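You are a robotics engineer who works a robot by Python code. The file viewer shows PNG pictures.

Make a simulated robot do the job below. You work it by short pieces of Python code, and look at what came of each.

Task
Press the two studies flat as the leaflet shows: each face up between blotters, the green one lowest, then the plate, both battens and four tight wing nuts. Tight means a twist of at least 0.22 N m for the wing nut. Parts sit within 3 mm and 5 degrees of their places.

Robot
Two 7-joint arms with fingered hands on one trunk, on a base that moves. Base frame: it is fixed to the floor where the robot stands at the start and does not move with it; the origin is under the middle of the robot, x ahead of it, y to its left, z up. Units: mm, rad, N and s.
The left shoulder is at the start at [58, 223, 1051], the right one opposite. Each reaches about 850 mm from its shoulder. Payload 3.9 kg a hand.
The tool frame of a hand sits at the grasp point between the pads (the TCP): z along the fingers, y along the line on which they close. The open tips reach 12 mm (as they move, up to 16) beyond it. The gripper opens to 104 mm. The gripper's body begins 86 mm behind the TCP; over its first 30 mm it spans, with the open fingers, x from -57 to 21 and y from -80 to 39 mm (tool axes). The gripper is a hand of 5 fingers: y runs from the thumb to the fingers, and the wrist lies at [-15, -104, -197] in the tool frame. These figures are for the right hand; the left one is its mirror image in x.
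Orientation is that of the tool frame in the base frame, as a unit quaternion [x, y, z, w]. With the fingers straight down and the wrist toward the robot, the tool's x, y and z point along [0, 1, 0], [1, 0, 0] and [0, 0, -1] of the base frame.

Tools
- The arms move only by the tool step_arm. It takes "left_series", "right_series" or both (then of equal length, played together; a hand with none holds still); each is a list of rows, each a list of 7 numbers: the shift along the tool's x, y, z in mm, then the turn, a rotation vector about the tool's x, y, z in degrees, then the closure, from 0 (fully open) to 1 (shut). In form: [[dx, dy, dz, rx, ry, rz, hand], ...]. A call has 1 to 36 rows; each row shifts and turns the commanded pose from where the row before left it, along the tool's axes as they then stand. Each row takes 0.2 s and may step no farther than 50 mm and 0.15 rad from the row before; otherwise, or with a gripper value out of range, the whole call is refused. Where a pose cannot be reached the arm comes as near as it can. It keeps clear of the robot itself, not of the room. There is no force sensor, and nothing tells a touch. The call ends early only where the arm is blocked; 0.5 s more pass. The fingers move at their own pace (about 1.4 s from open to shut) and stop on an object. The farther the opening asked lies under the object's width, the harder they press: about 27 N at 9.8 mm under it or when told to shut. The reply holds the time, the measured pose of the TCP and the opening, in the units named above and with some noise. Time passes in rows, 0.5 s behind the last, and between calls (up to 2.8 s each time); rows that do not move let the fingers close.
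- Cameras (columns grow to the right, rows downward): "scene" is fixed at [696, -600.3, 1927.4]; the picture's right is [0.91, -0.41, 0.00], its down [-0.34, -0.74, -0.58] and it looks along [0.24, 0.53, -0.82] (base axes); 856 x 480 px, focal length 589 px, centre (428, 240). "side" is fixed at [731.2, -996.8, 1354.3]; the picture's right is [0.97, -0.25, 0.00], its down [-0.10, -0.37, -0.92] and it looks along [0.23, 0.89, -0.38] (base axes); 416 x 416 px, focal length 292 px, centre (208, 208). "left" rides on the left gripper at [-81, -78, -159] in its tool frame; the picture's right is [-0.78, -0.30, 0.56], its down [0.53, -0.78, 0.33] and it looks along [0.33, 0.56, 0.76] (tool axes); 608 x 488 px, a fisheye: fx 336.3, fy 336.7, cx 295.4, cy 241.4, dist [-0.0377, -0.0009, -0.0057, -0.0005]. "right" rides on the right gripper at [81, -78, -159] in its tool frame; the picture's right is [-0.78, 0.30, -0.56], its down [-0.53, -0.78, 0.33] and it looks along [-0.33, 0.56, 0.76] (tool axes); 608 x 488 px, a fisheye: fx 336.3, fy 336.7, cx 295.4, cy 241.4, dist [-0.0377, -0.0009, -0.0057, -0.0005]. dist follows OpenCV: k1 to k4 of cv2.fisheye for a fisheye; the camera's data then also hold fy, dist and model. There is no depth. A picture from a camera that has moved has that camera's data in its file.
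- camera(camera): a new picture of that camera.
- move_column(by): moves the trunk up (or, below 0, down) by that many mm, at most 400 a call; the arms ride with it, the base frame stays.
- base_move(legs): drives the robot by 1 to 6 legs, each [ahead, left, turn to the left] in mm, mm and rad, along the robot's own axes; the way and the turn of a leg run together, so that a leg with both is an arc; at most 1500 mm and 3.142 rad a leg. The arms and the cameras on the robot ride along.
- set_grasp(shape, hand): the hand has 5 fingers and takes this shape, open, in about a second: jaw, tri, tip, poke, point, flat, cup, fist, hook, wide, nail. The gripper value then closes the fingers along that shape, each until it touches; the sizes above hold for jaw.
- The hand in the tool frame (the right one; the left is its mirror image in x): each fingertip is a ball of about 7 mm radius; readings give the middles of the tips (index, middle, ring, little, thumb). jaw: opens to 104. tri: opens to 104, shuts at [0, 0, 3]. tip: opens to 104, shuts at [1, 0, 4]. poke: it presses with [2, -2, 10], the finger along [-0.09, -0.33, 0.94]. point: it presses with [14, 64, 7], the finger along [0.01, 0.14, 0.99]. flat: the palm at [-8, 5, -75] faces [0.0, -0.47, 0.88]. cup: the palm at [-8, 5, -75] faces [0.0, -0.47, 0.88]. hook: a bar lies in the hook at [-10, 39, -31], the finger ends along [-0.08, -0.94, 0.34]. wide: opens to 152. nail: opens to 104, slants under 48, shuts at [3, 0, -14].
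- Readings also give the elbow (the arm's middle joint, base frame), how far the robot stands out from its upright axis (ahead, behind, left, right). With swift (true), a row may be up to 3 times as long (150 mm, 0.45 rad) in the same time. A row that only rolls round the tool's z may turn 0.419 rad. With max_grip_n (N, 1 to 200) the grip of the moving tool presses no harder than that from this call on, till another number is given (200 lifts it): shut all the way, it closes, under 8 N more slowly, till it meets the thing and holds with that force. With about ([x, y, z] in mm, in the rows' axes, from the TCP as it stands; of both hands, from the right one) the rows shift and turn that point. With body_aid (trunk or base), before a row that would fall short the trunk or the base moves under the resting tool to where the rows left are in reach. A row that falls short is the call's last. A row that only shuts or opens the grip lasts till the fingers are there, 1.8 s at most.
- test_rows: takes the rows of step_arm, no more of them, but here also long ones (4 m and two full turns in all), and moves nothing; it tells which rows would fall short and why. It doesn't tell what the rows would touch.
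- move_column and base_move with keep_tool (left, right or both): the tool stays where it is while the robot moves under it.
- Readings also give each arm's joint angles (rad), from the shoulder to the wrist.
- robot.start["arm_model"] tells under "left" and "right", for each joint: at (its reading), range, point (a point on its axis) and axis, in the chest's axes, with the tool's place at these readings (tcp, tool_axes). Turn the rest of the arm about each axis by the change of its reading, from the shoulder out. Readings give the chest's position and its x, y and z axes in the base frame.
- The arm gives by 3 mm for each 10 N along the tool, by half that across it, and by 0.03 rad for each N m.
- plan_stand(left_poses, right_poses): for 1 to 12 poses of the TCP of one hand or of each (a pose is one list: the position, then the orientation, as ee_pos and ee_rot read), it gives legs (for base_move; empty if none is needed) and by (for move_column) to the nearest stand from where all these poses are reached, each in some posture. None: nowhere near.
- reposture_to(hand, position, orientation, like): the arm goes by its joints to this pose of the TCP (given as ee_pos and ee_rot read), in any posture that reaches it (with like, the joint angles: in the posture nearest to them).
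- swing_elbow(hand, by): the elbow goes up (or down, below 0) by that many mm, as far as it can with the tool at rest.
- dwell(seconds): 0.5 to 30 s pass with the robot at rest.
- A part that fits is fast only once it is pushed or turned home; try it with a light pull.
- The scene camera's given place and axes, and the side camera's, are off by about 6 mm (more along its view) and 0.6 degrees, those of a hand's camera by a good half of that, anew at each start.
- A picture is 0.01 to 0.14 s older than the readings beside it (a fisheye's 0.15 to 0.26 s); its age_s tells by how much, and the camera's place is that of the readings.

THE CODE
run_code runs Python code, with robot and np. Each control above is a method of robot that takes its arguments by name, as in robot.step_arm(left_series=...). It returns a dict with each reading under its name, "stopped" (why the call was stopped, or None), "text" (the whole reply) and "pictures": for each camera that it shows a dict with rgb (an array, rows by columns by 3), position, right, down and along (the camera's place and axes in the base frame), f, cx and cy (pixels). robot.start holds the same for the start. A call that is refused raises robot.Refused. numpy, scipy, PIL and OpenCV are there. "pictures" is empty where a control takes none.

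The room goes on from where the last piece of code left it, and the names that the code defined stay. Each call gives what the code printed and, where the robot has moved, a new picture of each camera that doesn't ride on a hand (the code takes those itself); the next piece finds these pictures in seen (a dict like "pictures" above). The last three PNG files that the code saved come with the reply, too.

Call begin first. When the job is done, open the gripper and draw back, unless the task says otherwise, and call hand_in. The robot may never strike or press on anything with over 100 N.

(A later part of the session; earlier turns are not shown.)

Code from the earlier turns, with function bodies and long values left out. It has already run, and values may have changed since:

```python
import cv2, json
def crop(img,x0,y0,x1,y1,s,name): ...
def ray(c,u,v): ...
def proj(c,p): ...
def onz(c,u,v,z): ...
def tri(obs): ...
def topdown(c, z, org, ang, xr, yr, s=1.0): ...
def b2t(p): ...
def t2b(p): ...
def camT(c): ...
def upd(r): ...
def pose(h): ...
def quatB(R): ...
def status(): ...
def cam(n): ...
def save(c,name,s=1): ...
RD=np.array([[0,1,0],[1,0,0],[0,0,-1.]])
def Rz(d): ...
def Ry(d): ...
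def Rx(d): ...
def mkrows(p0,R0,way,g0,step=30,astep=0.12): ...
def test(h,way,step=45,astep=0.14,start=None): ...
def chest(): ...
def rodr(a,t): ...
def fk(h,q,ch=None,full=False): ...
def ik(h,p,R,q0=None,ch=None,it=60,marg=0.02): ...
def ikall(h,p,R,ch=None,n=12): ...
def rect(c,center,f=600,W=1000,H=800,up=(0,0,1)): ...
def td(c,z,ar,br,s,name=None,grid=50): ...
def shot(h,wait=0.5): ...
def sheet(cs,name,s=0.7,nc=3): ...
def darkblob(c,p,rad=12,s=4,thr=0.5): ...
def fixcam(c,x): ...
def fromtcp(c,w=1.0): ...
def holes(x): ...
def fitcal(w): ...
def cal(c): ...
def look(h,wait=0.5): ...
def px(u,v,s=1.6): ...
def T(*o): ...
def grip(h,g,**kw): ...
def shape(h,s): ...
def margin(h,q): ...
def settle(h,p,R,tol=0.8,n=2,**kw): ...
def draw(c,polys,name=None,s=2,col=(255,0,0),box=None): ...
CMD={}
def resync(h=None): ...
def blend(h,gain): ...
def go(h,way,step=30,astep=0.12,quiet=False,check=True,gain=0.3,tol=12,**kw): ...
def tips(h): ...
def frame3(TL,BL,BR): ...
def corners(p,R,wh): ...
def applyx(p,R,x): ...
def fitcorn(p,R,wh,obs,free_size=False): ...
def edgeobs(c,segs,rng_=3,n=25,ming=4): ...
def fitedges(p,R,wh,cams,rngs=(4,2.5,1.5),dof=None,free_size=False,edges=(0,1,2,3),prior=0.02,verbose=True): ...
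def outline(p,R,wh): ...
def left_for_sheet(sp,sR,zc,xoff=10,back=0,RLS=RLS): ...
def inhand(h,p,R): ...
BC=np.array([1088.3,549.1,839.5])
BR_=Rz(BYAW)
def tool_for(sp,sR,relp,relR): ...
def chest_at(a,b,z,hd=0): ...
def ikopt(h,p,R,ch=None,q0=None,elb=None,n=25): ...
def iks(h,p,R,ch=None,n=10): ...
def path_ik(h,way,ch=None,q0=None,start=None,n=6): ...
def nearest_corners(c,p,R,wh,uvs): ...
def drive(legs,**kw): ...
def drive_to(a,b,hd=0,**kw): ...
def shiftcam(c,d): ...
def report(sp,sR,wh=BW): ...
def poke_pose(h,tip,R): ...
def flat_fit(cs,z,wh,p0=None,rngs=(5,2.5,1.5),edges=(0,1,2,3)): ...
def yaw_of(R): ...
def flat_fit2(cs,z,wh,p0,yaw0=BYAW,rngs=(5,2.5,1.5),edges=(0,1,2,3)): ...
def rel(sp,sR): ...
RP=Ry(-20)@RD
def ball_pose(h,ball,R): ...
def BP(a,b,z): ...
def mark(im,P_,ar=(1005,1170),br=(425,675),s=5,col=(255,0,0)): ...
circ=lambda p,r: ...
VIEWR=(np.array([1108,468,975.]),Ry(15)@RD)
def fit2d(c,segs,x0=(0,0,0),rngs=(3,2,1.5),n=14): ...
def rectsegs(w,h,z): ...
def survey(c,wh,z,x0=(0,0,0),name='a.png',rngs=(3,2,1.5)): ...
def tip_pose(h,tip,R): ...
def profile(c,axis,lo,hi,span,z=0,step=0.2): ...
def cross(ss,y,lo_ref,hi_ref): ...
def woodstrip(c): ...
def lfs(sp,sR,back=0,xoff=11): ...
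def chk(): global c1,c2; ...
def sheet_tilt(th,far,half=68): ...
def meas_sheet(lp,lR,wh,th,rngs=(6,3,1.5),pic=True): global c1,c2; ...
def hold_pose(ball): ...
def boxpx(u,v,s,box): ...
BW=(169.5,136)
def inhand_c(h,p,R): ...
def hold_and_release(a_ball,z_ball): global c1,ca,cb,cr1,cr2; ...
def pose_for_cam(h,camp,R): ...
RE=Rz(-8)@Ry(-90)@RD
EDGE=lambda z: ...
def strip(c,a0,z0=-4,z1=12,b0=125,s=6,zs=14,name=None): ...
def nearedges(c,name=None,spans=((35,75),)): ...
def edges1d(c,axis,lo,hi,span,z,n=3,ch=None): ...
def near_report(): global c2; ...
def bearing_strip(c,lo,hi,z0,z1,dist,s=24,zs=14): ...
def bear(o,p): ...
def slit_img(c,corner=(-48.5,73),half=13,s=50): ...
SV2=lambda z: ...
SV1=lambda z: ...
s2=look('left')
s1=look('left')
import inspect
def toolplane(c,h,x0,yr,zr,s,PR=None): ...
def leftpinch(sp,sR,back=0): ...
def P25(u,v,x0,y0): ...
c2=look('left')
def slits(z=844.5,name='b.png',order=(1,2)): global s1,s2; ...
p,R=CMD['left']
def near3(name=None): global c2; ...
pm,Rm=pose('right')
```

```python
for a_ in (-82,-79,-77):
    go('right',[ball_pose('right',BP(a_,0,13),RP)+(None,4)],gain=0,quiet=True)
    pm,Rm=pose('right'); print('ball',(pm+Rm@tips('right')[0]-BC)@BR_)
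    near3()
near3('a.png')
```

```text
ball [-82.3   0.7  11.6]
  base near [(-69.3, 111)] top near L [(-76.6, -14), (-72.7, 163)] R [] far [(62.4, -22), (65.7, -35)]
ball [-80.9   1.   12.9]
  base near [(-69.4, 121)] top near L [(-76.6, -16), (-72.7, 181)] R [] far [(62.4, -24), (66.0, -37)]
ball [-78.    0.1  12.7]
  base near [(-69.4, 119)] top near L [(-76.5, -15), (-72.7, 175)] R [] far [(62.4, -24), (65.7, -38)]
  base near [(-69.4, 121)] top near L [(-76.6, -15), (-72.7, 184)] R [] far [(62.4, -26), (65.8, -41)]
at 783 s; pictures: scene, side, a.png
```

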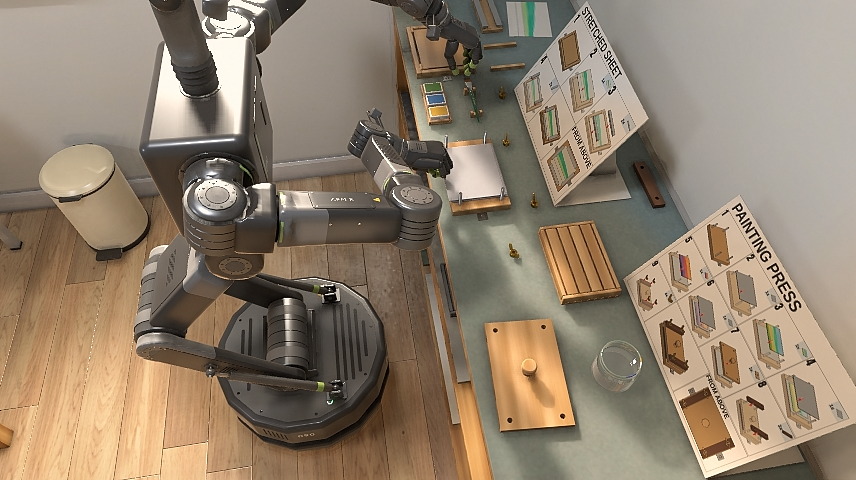

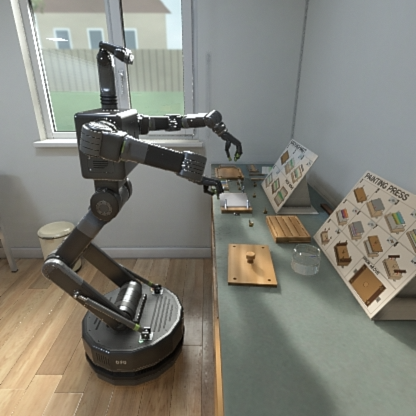

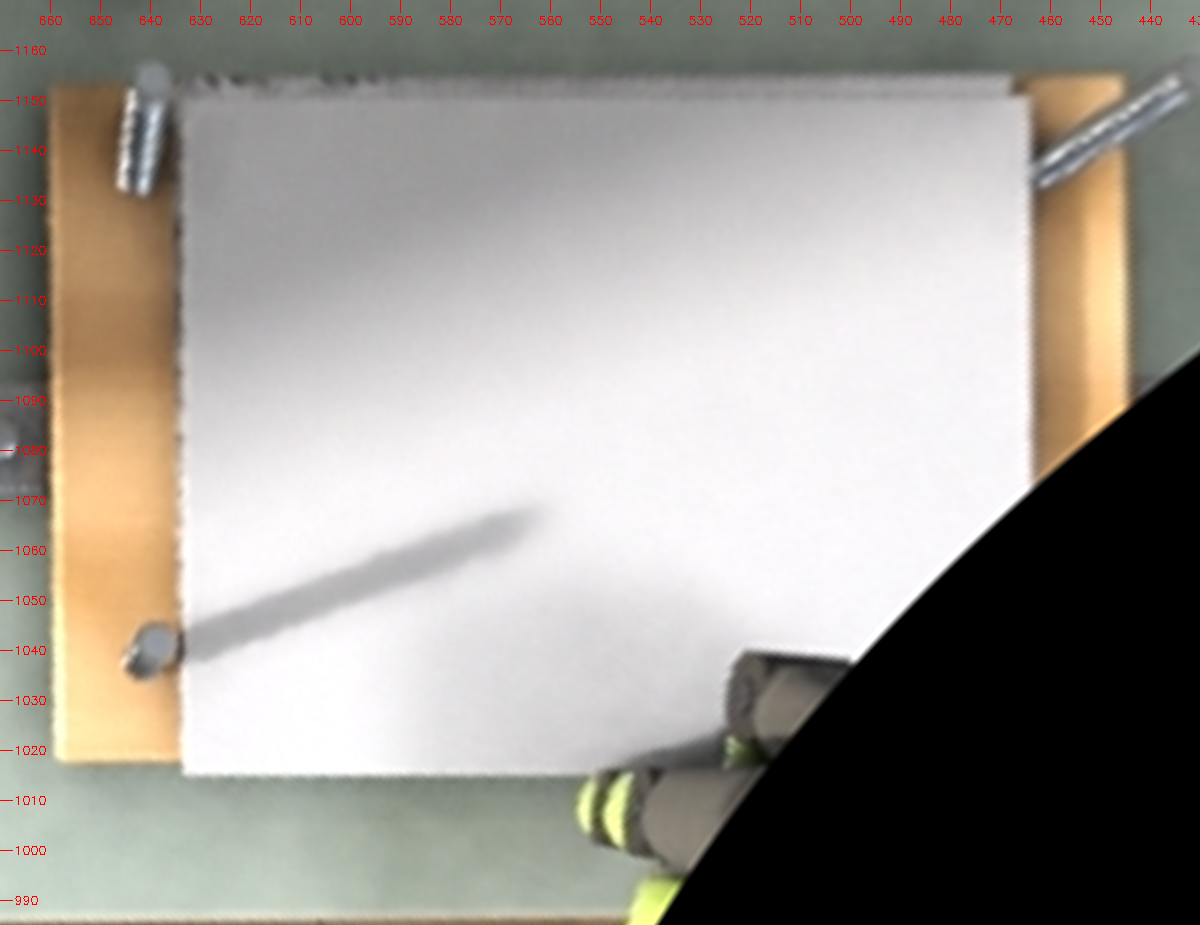

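```python
def near_top():
    global c2
    c2=look('left'); b_=edges1d(c2,0,-80,-62,(90,104),0,1)[0][0]; s_=edges1d(c2,0,-82,-58,(45,80),9.3,2)
    e=max(s_,key=lambda x:x[1])[0]; f_=edges1d(c2,0,56,76,(-75,-20),9.3,2)
    print('  base',b_,'near',s_,'offset',round(e-b_-2,1),'far R',f_); return e-b_-2
a_=-77
for i in range(7):
    a_+=1.5
    go('right',[ball_pose('right',BP(a_,0,12.5),RP)+(None,3)],gain=0,quiet=True)
    print(a_); o=near_top()
    if o>-1.5: break
near3('a.png')
```

```text
-75.5
  base -69.4 near [(-75.2, -14), (-71.2, 179)] offset -3.8 far R [(62.9, -25), (66.1, -58)]
-74.0
  base -69.4 near [(-73.9, -13), (-69.8, 177)] offset -2.4 far R [(65.5, -69), (70.3, 7)]
-72.5
  base -69.3 near [(-73.7, -13), (-69.6, 109)] offset -2.3 far R [(66.7, -86), (70.2, 6)]
-71.0
  base -69.4 near [(-69.7, 110), (-67.2, 59)] offset -2.3 far R [(67.3, -85), (70.5, 6)]
-69.5
  base -69.4 near [(-69.6, 146), (-64.5, 50)] offset -2.2 far R [(69.1, -87), (72.7, 7)]
-68.0
  base -69.4 near [(-69.5, 159), (-62.9, 50)] offset -2.1 far R [(70.8, -84), (74.5, 6)]
-66.5
  base -69.4 near [(-69.7, 121), (-61.1, 46)] offset -2.3 far R [(72.5, -75), (75.4, 5)]
  base near [(-69.4, 119)] top near L [(-69.7, 120), (-66.8, 70)] R [] far [(72.2, 2), (75.2, -64)]
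at 793 s; pictures: scene, side, a.png
```

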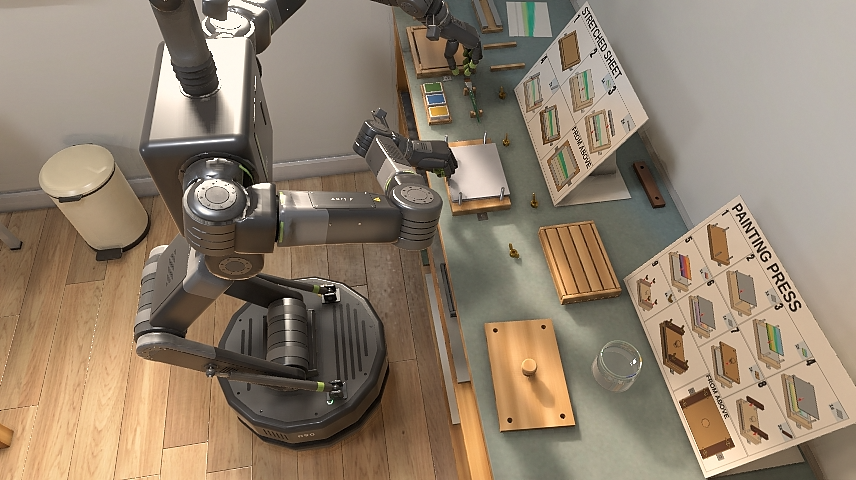

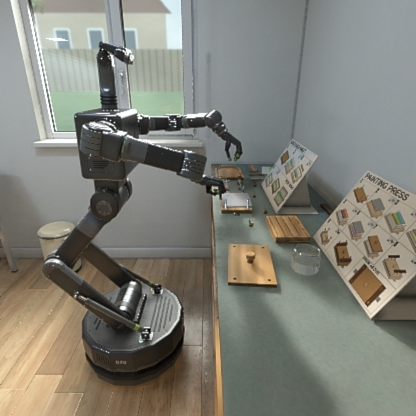

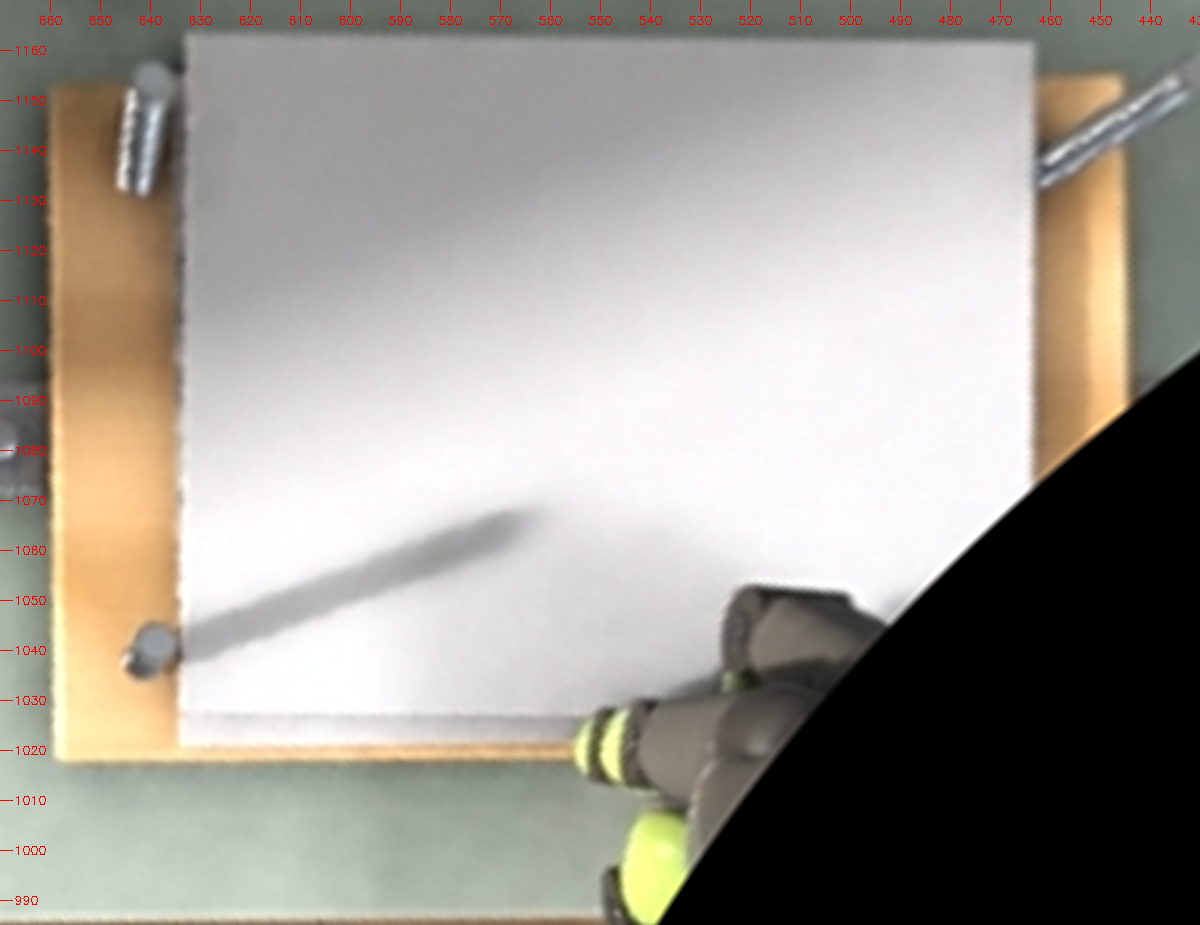

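```python
go('right',[ball_pose('right',BP(-80,0,13),RP),ball_pose('right',BP(-80,0,60),RP),ball_pose('right',BP(92,0,60),RP),ball_pose('right',BP(92,0,13),RP)],step=15)
def top_edges():
    global c2
    c2=look('left'); b_=edges1d(c2,0,-80,-62,(90,104),0,1)[0][0]
    print('  base',b_,'near',edges1d(c2,0,-68.5,-56,(30,80),9.3,2),'far L',edges1d(c2,0,62,80,(45,78),9.3,1),'far R',edges1d(c2,0,62,80,(-78,-45),9.3,1))
top_edges()
for a_ in (85,83,81):
    go('right',[ball_pose('right',BP(a_,0,12.5),RP)+(None,3)],gain=0,quiet=True); print(a_); top_edges()
save(td(c2,BC[2]+9.3,(985,1180),(430,670),5,grid=10),'a.png')
```

```text
right at [1178.2  548.6  854.8] err [ 1.   0.9 -0.3] aerr [-0.  -0.1 -0. ] open 0.0
  base -69.3 near [(-66.7, 58), (-62.7, -72)] far L [(75.3, -73)] far R [(76.1, 15)]
85
  base -69.4 near [(-67.2, 80), (-63.6, -68)] far L [(75.2, -70)] far R [(67.0, 10)]
83
  base -69.4 near [(-67.7, -57), (-62.7, 10)] far L [(75.2, -70)] far R [(62.8, 10)]
81
  base -69.4 near [(-66.9, 17), (-56.6, -5)] far L [(75.3, -72)] far R [(63.1, -5)]
at 803 s; pictures: scene, side, a.png
```

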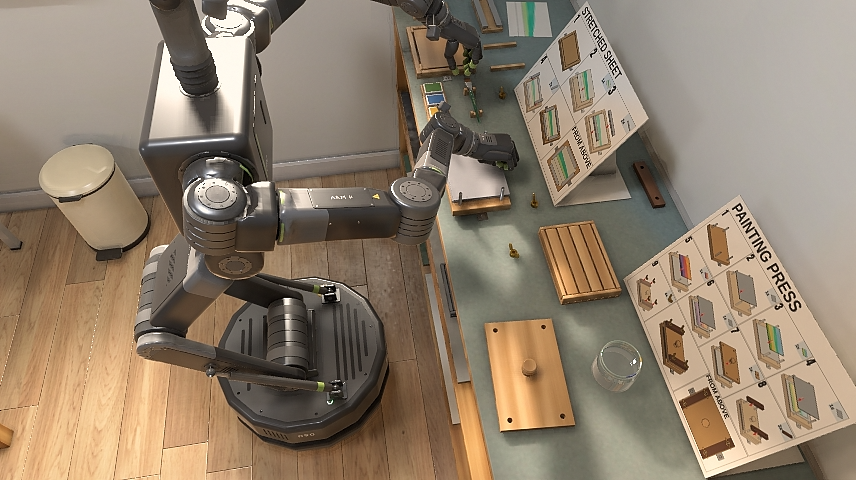

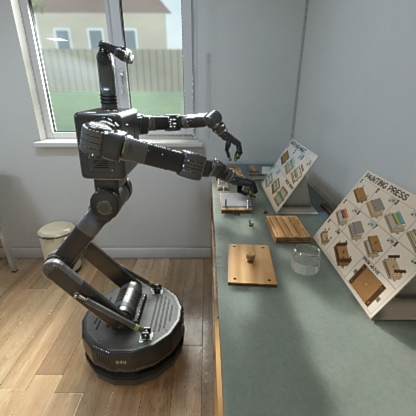

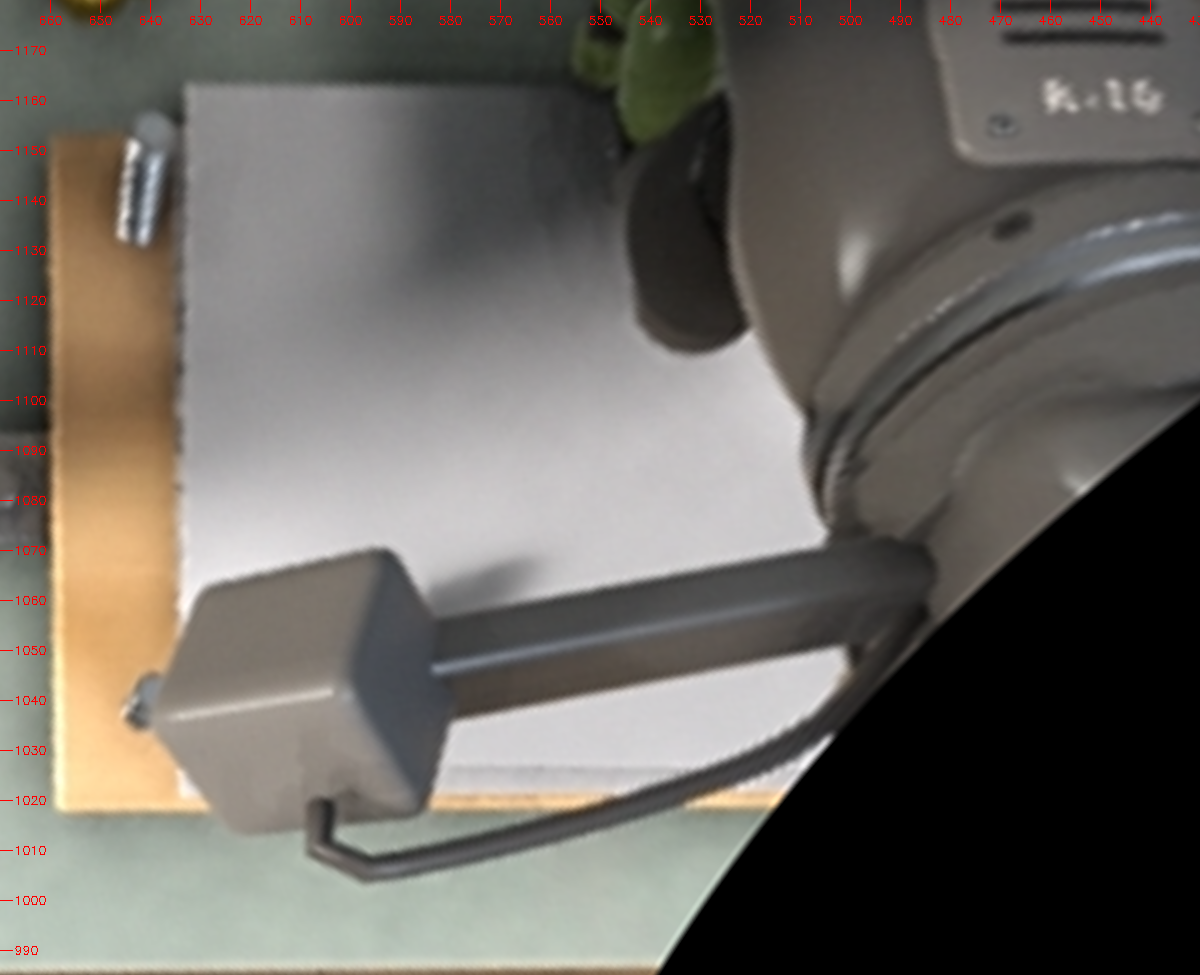

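```python
def farL():
    global c2
    c2=look('left'); e=edges1d(c2,0,64,80,(45,78),9.3,1)[0][0]; n=edges1d(c2,0,-68.5,-56,(0,25),9.3,2); print('  farL',e,'near',n); return e
for a_ in (79.5,78,76.5):
    go('right',[ball_pose('right',BP(a_,3,12.5),RP)+(None,3)],gain=0,quiet=True); print(a_); e=farL()
    if e<70.5: break
save(td(c2,BC[2]+9.3,(985,1180),(430,670),5,grid=10),'a.png')
```

```text
79.5
  farL 73.8 near [(-66.8, 23), (-62.4, 45)]
78
  farL 73.2 near [(-66.7, 19), (-62.8, 47)]
76.5
  farL 70.7 near [(-65.4, 66), (-57.2, -80)]
at 807 s; pictures: scene, side, a.png
```

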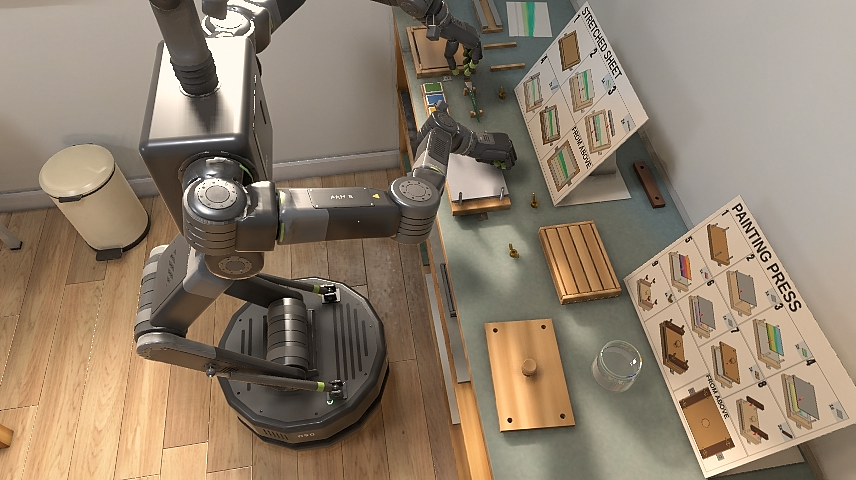

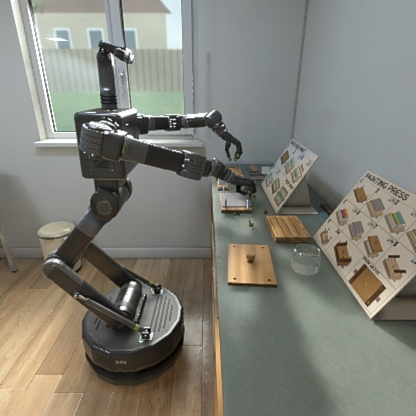

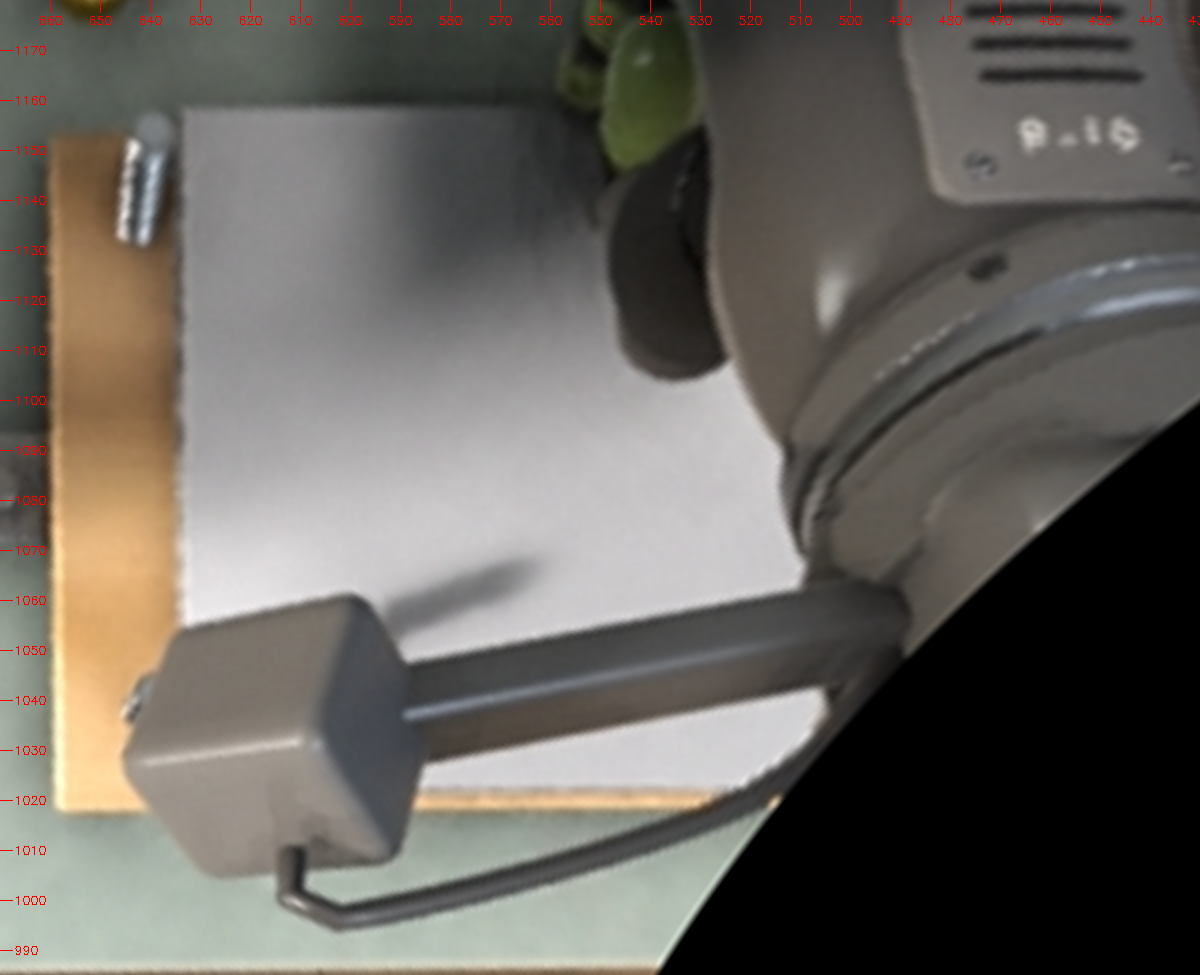

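```python
go('right',[ball_pose('right',BP(75.0,3,12.5),RP)+(None,3)],gain=0,quiet=True); e=farL()
go('right',[ball_pose('right',BP(85,3,14),RP),ball_pose('right',BP(85,3,70),RP)],step=15)
go('right',VIEWR)
near3('b.png')
c1=look('right'); x=survey(c1,BW,9.3)
```

```text
farL 67.3 near [(-60.8, -92), (-59.6, -88)]
right at [1170.6  551.1  912.9] err [0.4 0.5 0.8] aerr [-0.  -0.1 -0. ] open 0.0
right at [1105.6  467.5  973.8] err [-2.4 -0.5 -1.2] aerr [-0.2 -0.3 -0.1] open 0.0
  base near [(-69.5, 118)] top near L [(-73.9, -14), (-69.5, 145)] R [] far [(67.2, -71), (71.0, 5)]
base [-0.36, -0.85, -0.11] [0.1, -0.1, 1.0, -0.4, -0.3, 0.2]
sheet [-1.22, -1.39, 0.14] [-0.4, -0.1, -0.3, -0.1]
=> offset a,b,yaw [-0.9 -0.5  0.3]
at 813 s; pictures: scene, side, b.png, a.png
```

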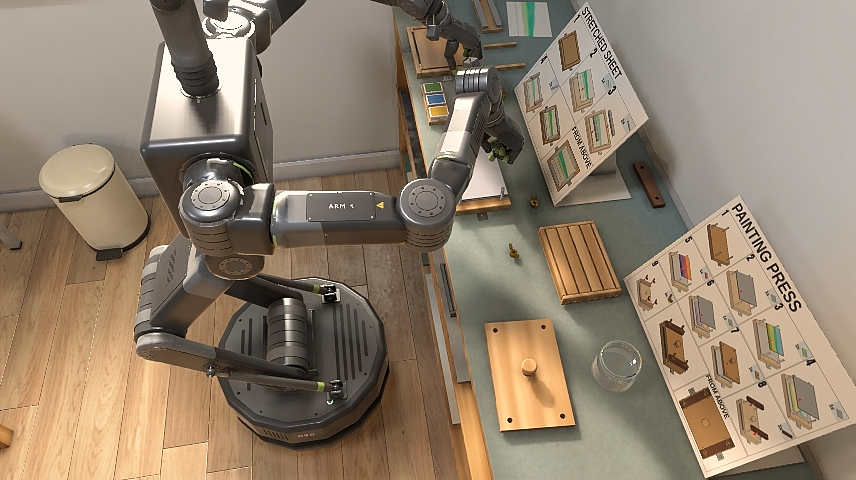

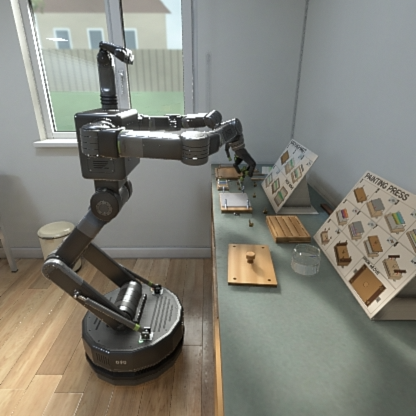

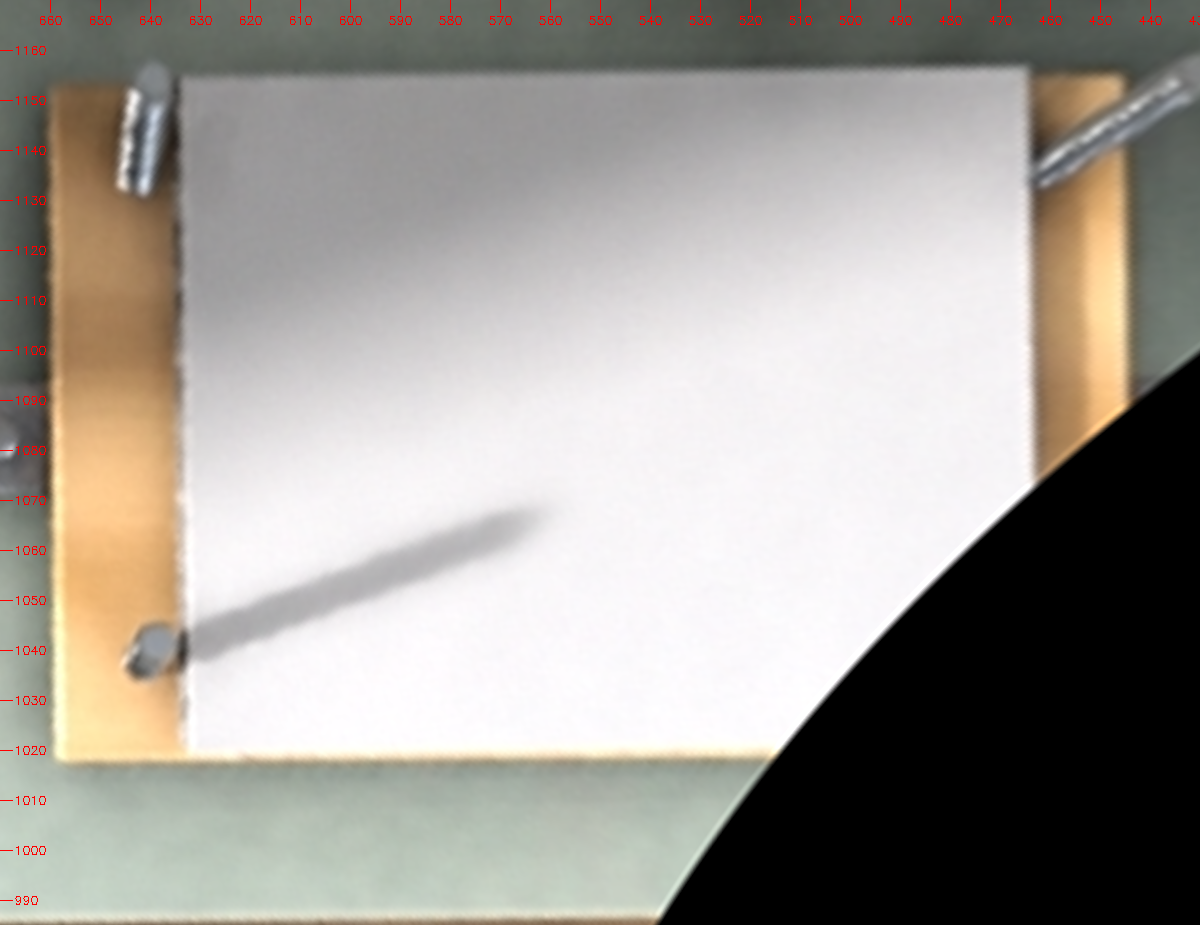

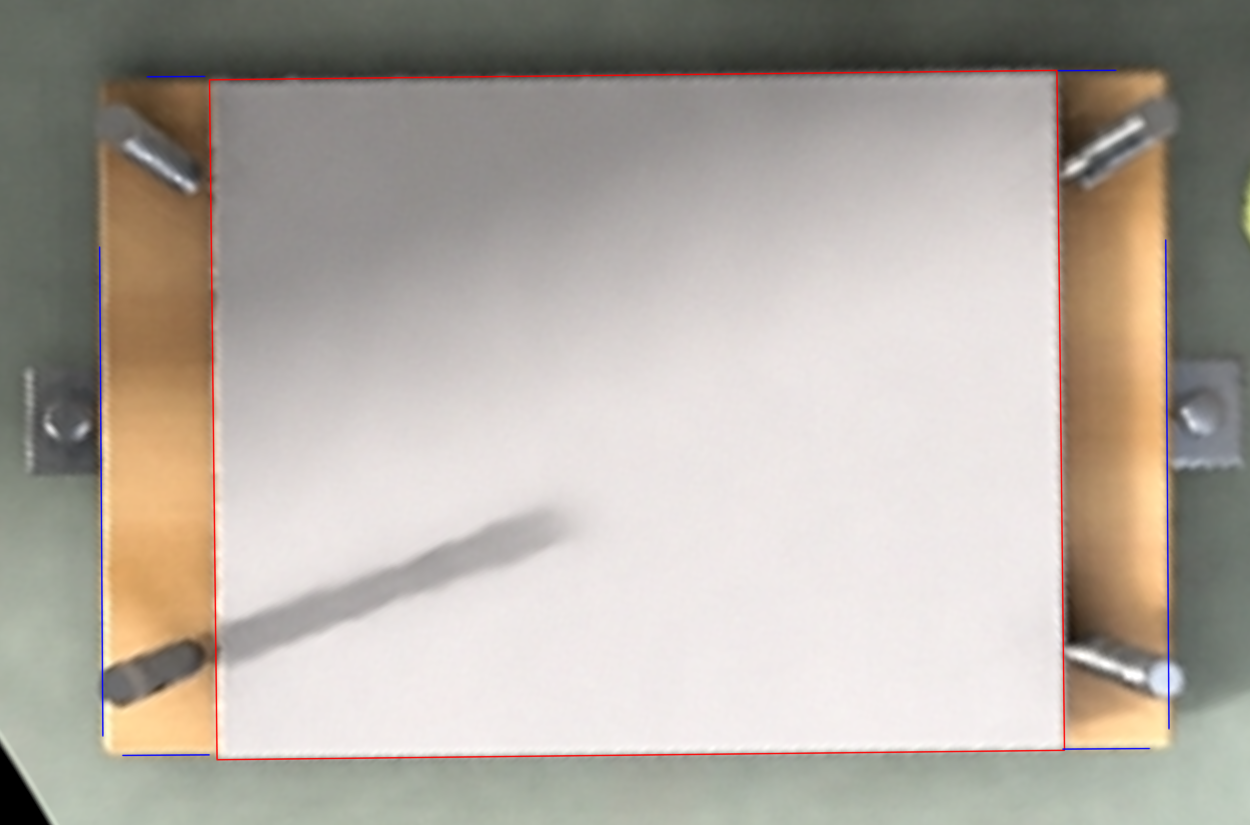

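```python
go('right',[([1100,380,1040],RD)],quiet=True)
go('left',[([1040,700,1000],Ry(-45)@RD),(SV2(844)[0]+[0,20,40],RE)],quiet=True)
slits(843.5,order=(2,1))
```

```text
cam [-220.7   75.4    2.1] mm per px 0.0601
cam [-209.1 -128.9    2.7] mm per px 0.0901
cam [-220.7   75.4    2.1] mm per px 0.0793
cam [-209.1 -128.9    2.7] mm per px 0.0594
at 821 s; pictures: scene, side, b.png, c.png
```

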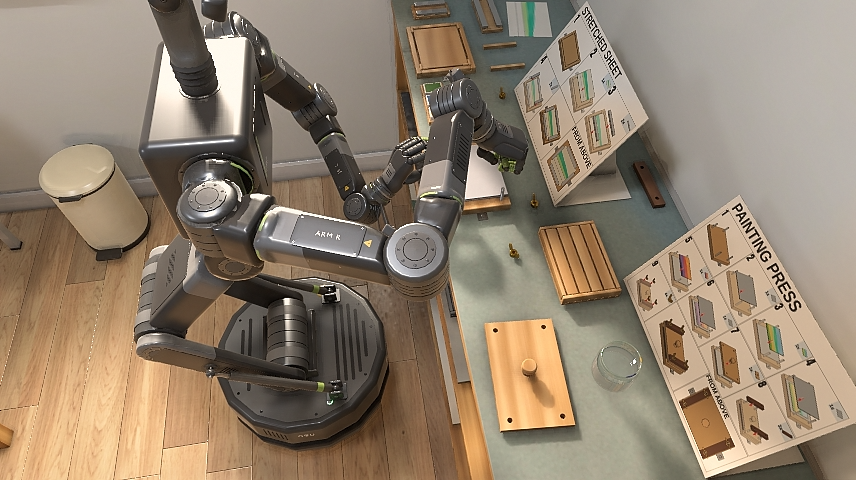

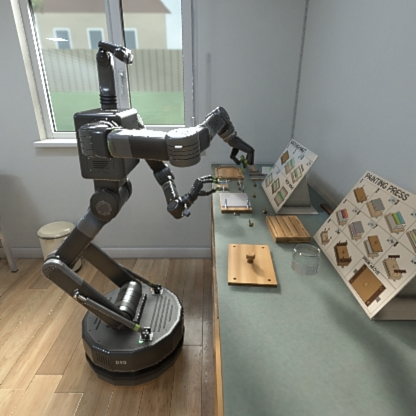

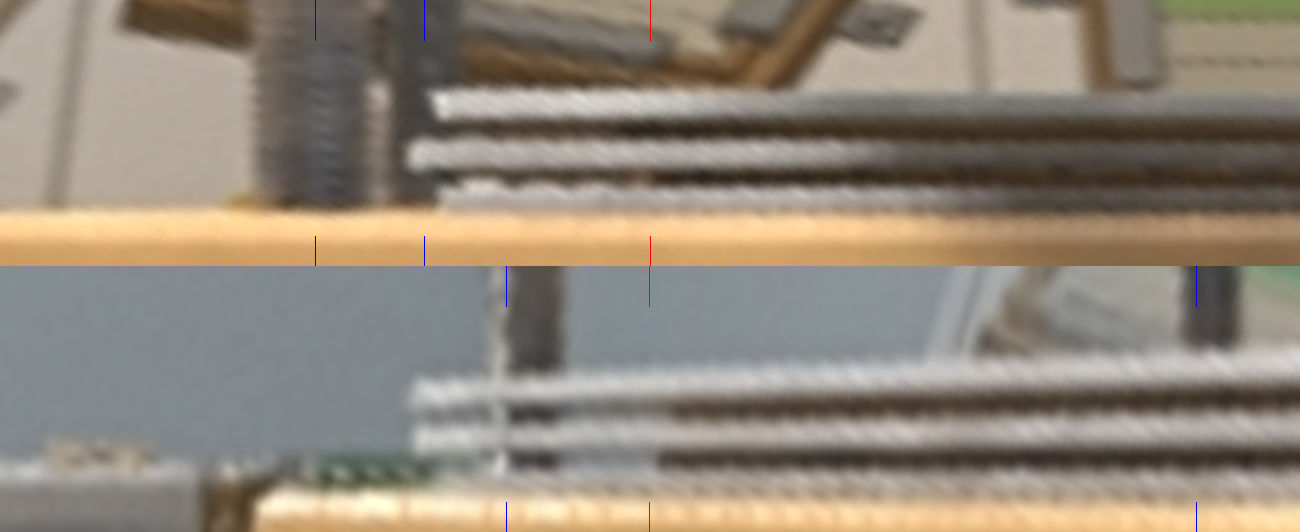

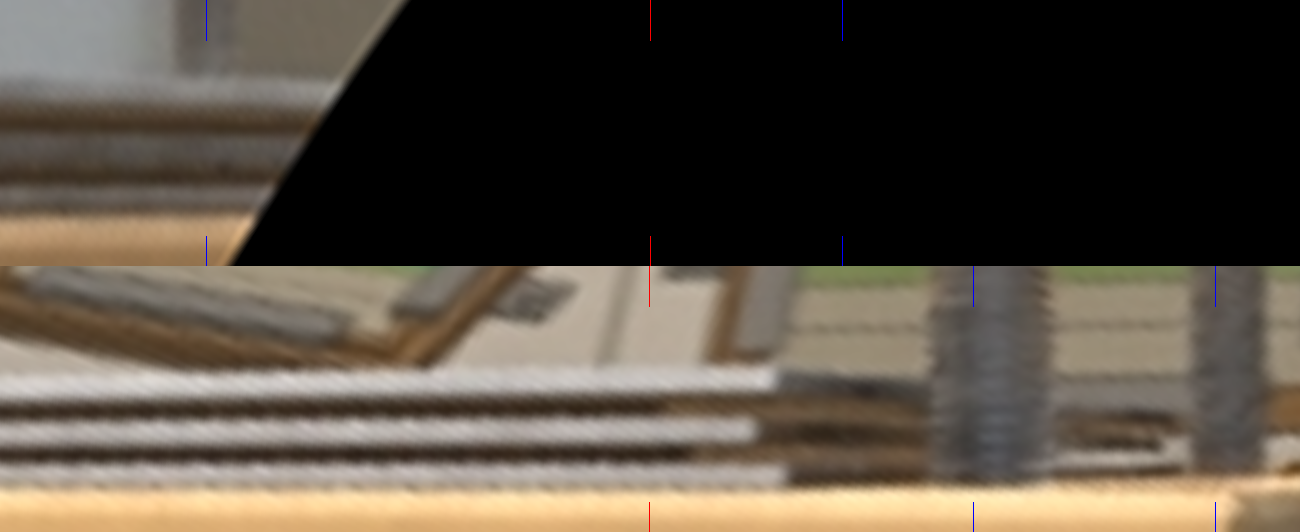

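```python
p,R=CMD['left']
go('left',[(p+[0,60,40],RE),([1040,700,1000],Ry(-45)@RD),([1090,740,1000],RD)],quiet=True)
shape('right','jaw')
PC=np.array([1096.5,30.7,830.5]); PYAW=-4.04
RK=Rz(PYAW)@RD
go('right',[([1096,150,1020],RD),(PC+[0,0,130],RK,0.4)])
cA=look('right')
go('right',[(PC+[-40,-110,110],RK)])
cB=look('right')
def PP(a,b,z=0): return PC+Rz(PYAW)@np.array([a,b,z],float)
PO=[PP(70,110),PP(70,-110),PP(-70,-110),PP(-70,110),PP(70,110)]
save(np.hstack([draw(cA,[PO]+[PP(a,b) for a in (50,-50) for b in (93,-93)],s=1.6),draw(cB,[PO]+[PP(a,b) for a in (50,-50) for b in (93,-93)],s=1.6)]),'a.png')
save(np.hstack([rect(c,PC+[0,0,18],f=2500,W=600,H=600)['rgb'] for c in (cA,cB)]),'b.png')
```

```text
right at [1096.2   31.8  960.1] err [-0.3  1.1 -0.4] aerr [0.2 0.3 0.2] open 63.5
right at [1058.7  -77.8  940.6] err [2.2 1.5 0.1] aerr [0.3 0.2 0.3] open 63.5
at 833 s; pictures: scene, side, a.png, b.png
```

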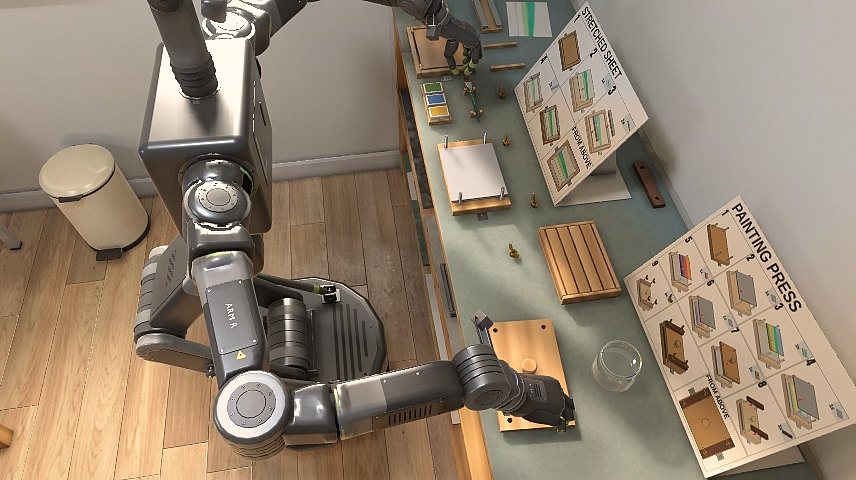

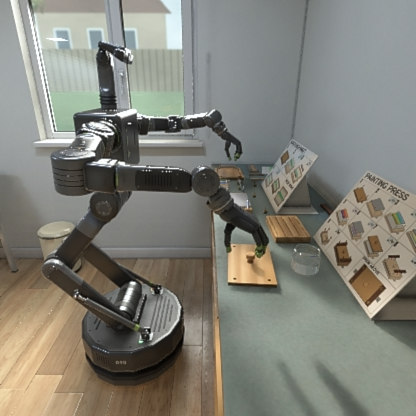

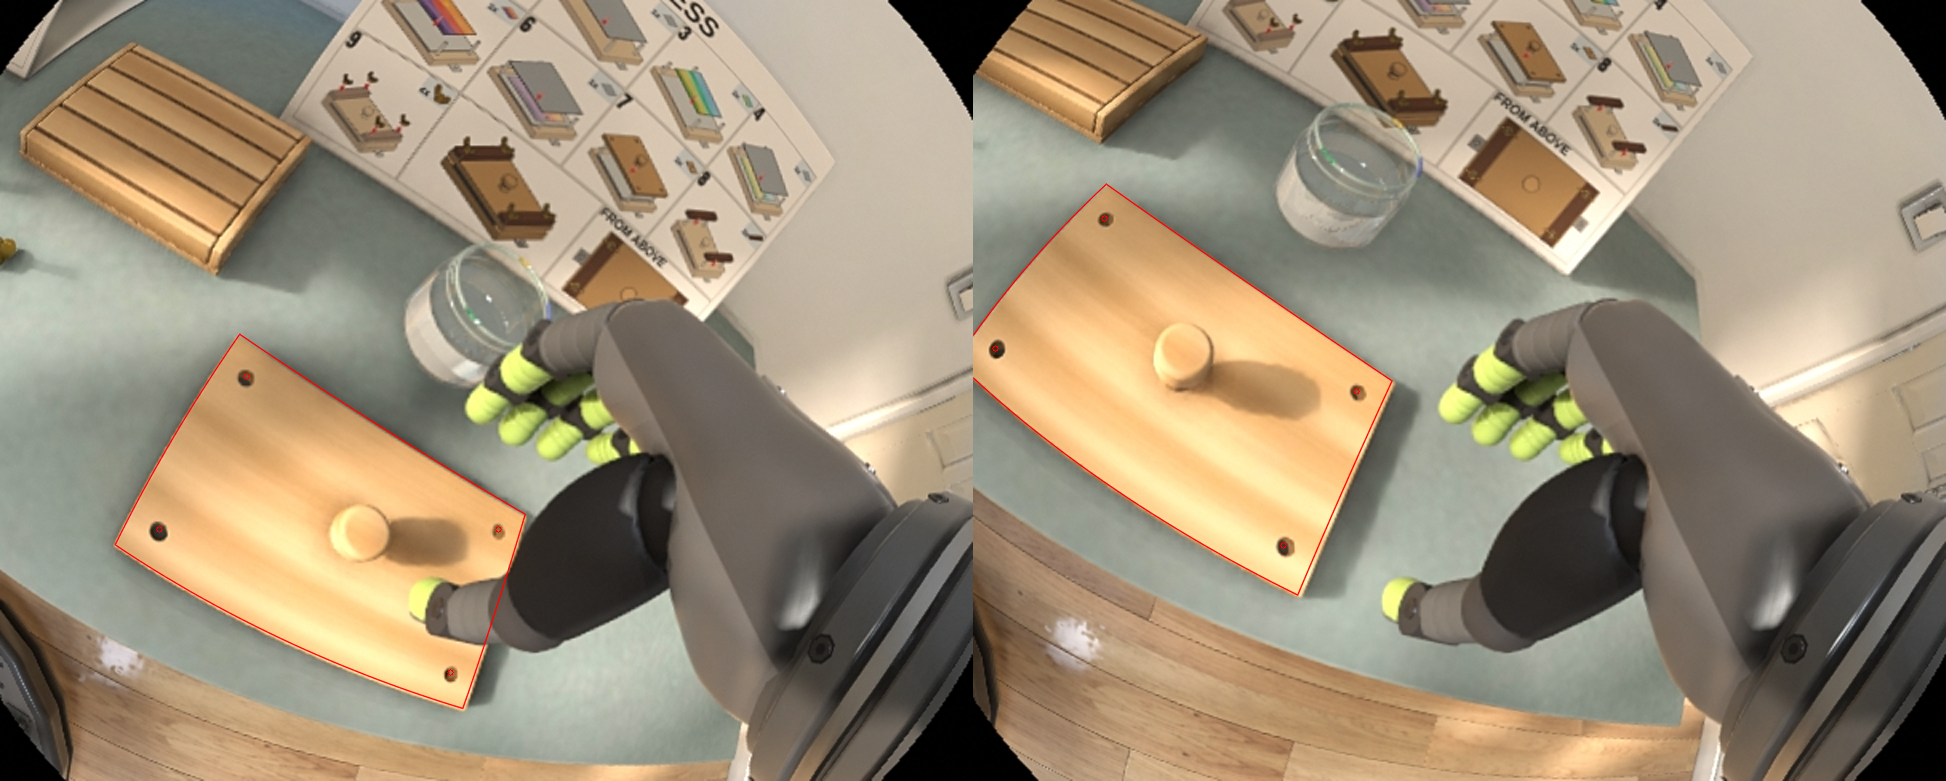

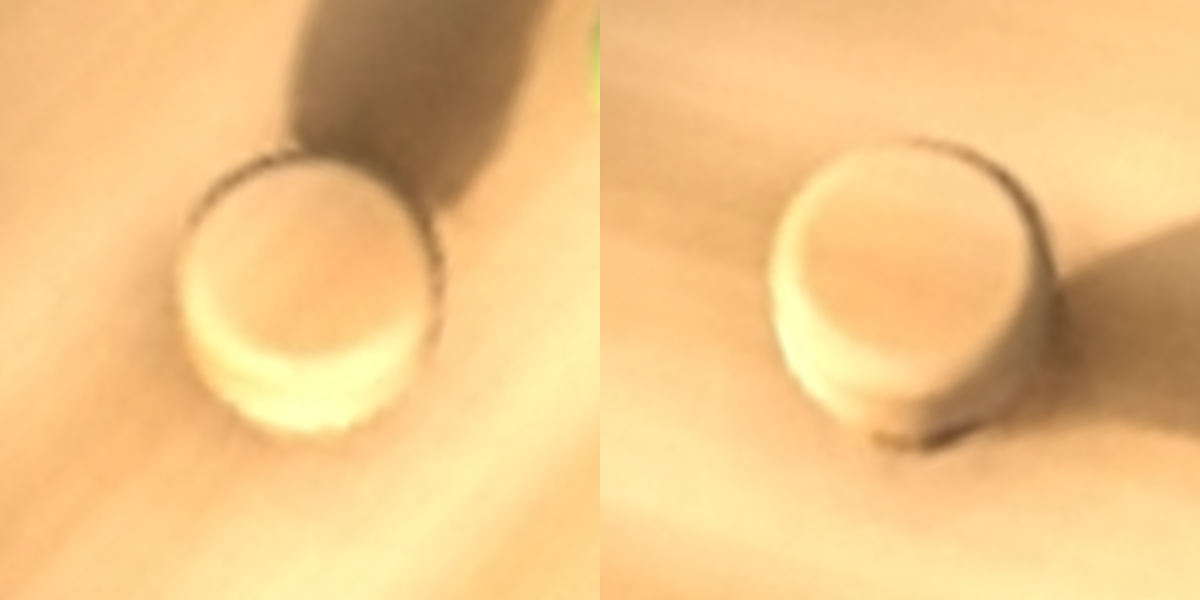

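```python
Rv=Ry(-25)@RD
go('right',[([1000,-50,920],Ry(-10)@RD),([985,-50,875],Ry(-20)@RD)])
cC=look('right'); print(cC['position'])
v=rect(cC,PC+[0,0,18],f=3000,W=700,H=700)
for z in range(0,41,5):
    for r_ in (-20,20):
        uv=proj(v,PC+[0,0,z]+np.array(v['right'])*r_); cv2.circle(v['rgb'],tuple(int(x) for x in uv),2,(255,0,0),-1)
circ=lambda r_,z:[PC+[r_*np.cos(t),r_*np.sin(t),z] for t in np.linspace(0,2*np.pi,25)]
save(np.hstack([v['rgb'],draw(v,[circ(15,20),circ(13,32),circ(9,0)],s=1)]),'b.png')
save(rect(cB,[1400,0,900],f=1300,W=1300,H=900)['rgb'],'a.png')
```

```text
right at [987.3 -50.2 873.4] err [ 2.3 -0.2 -1.6] aerr [-0.   0.1  0.2] open 63.8
[866.3  33.2 994. ]
at 836 s; pictures: scene, side, b.png, a.png
```

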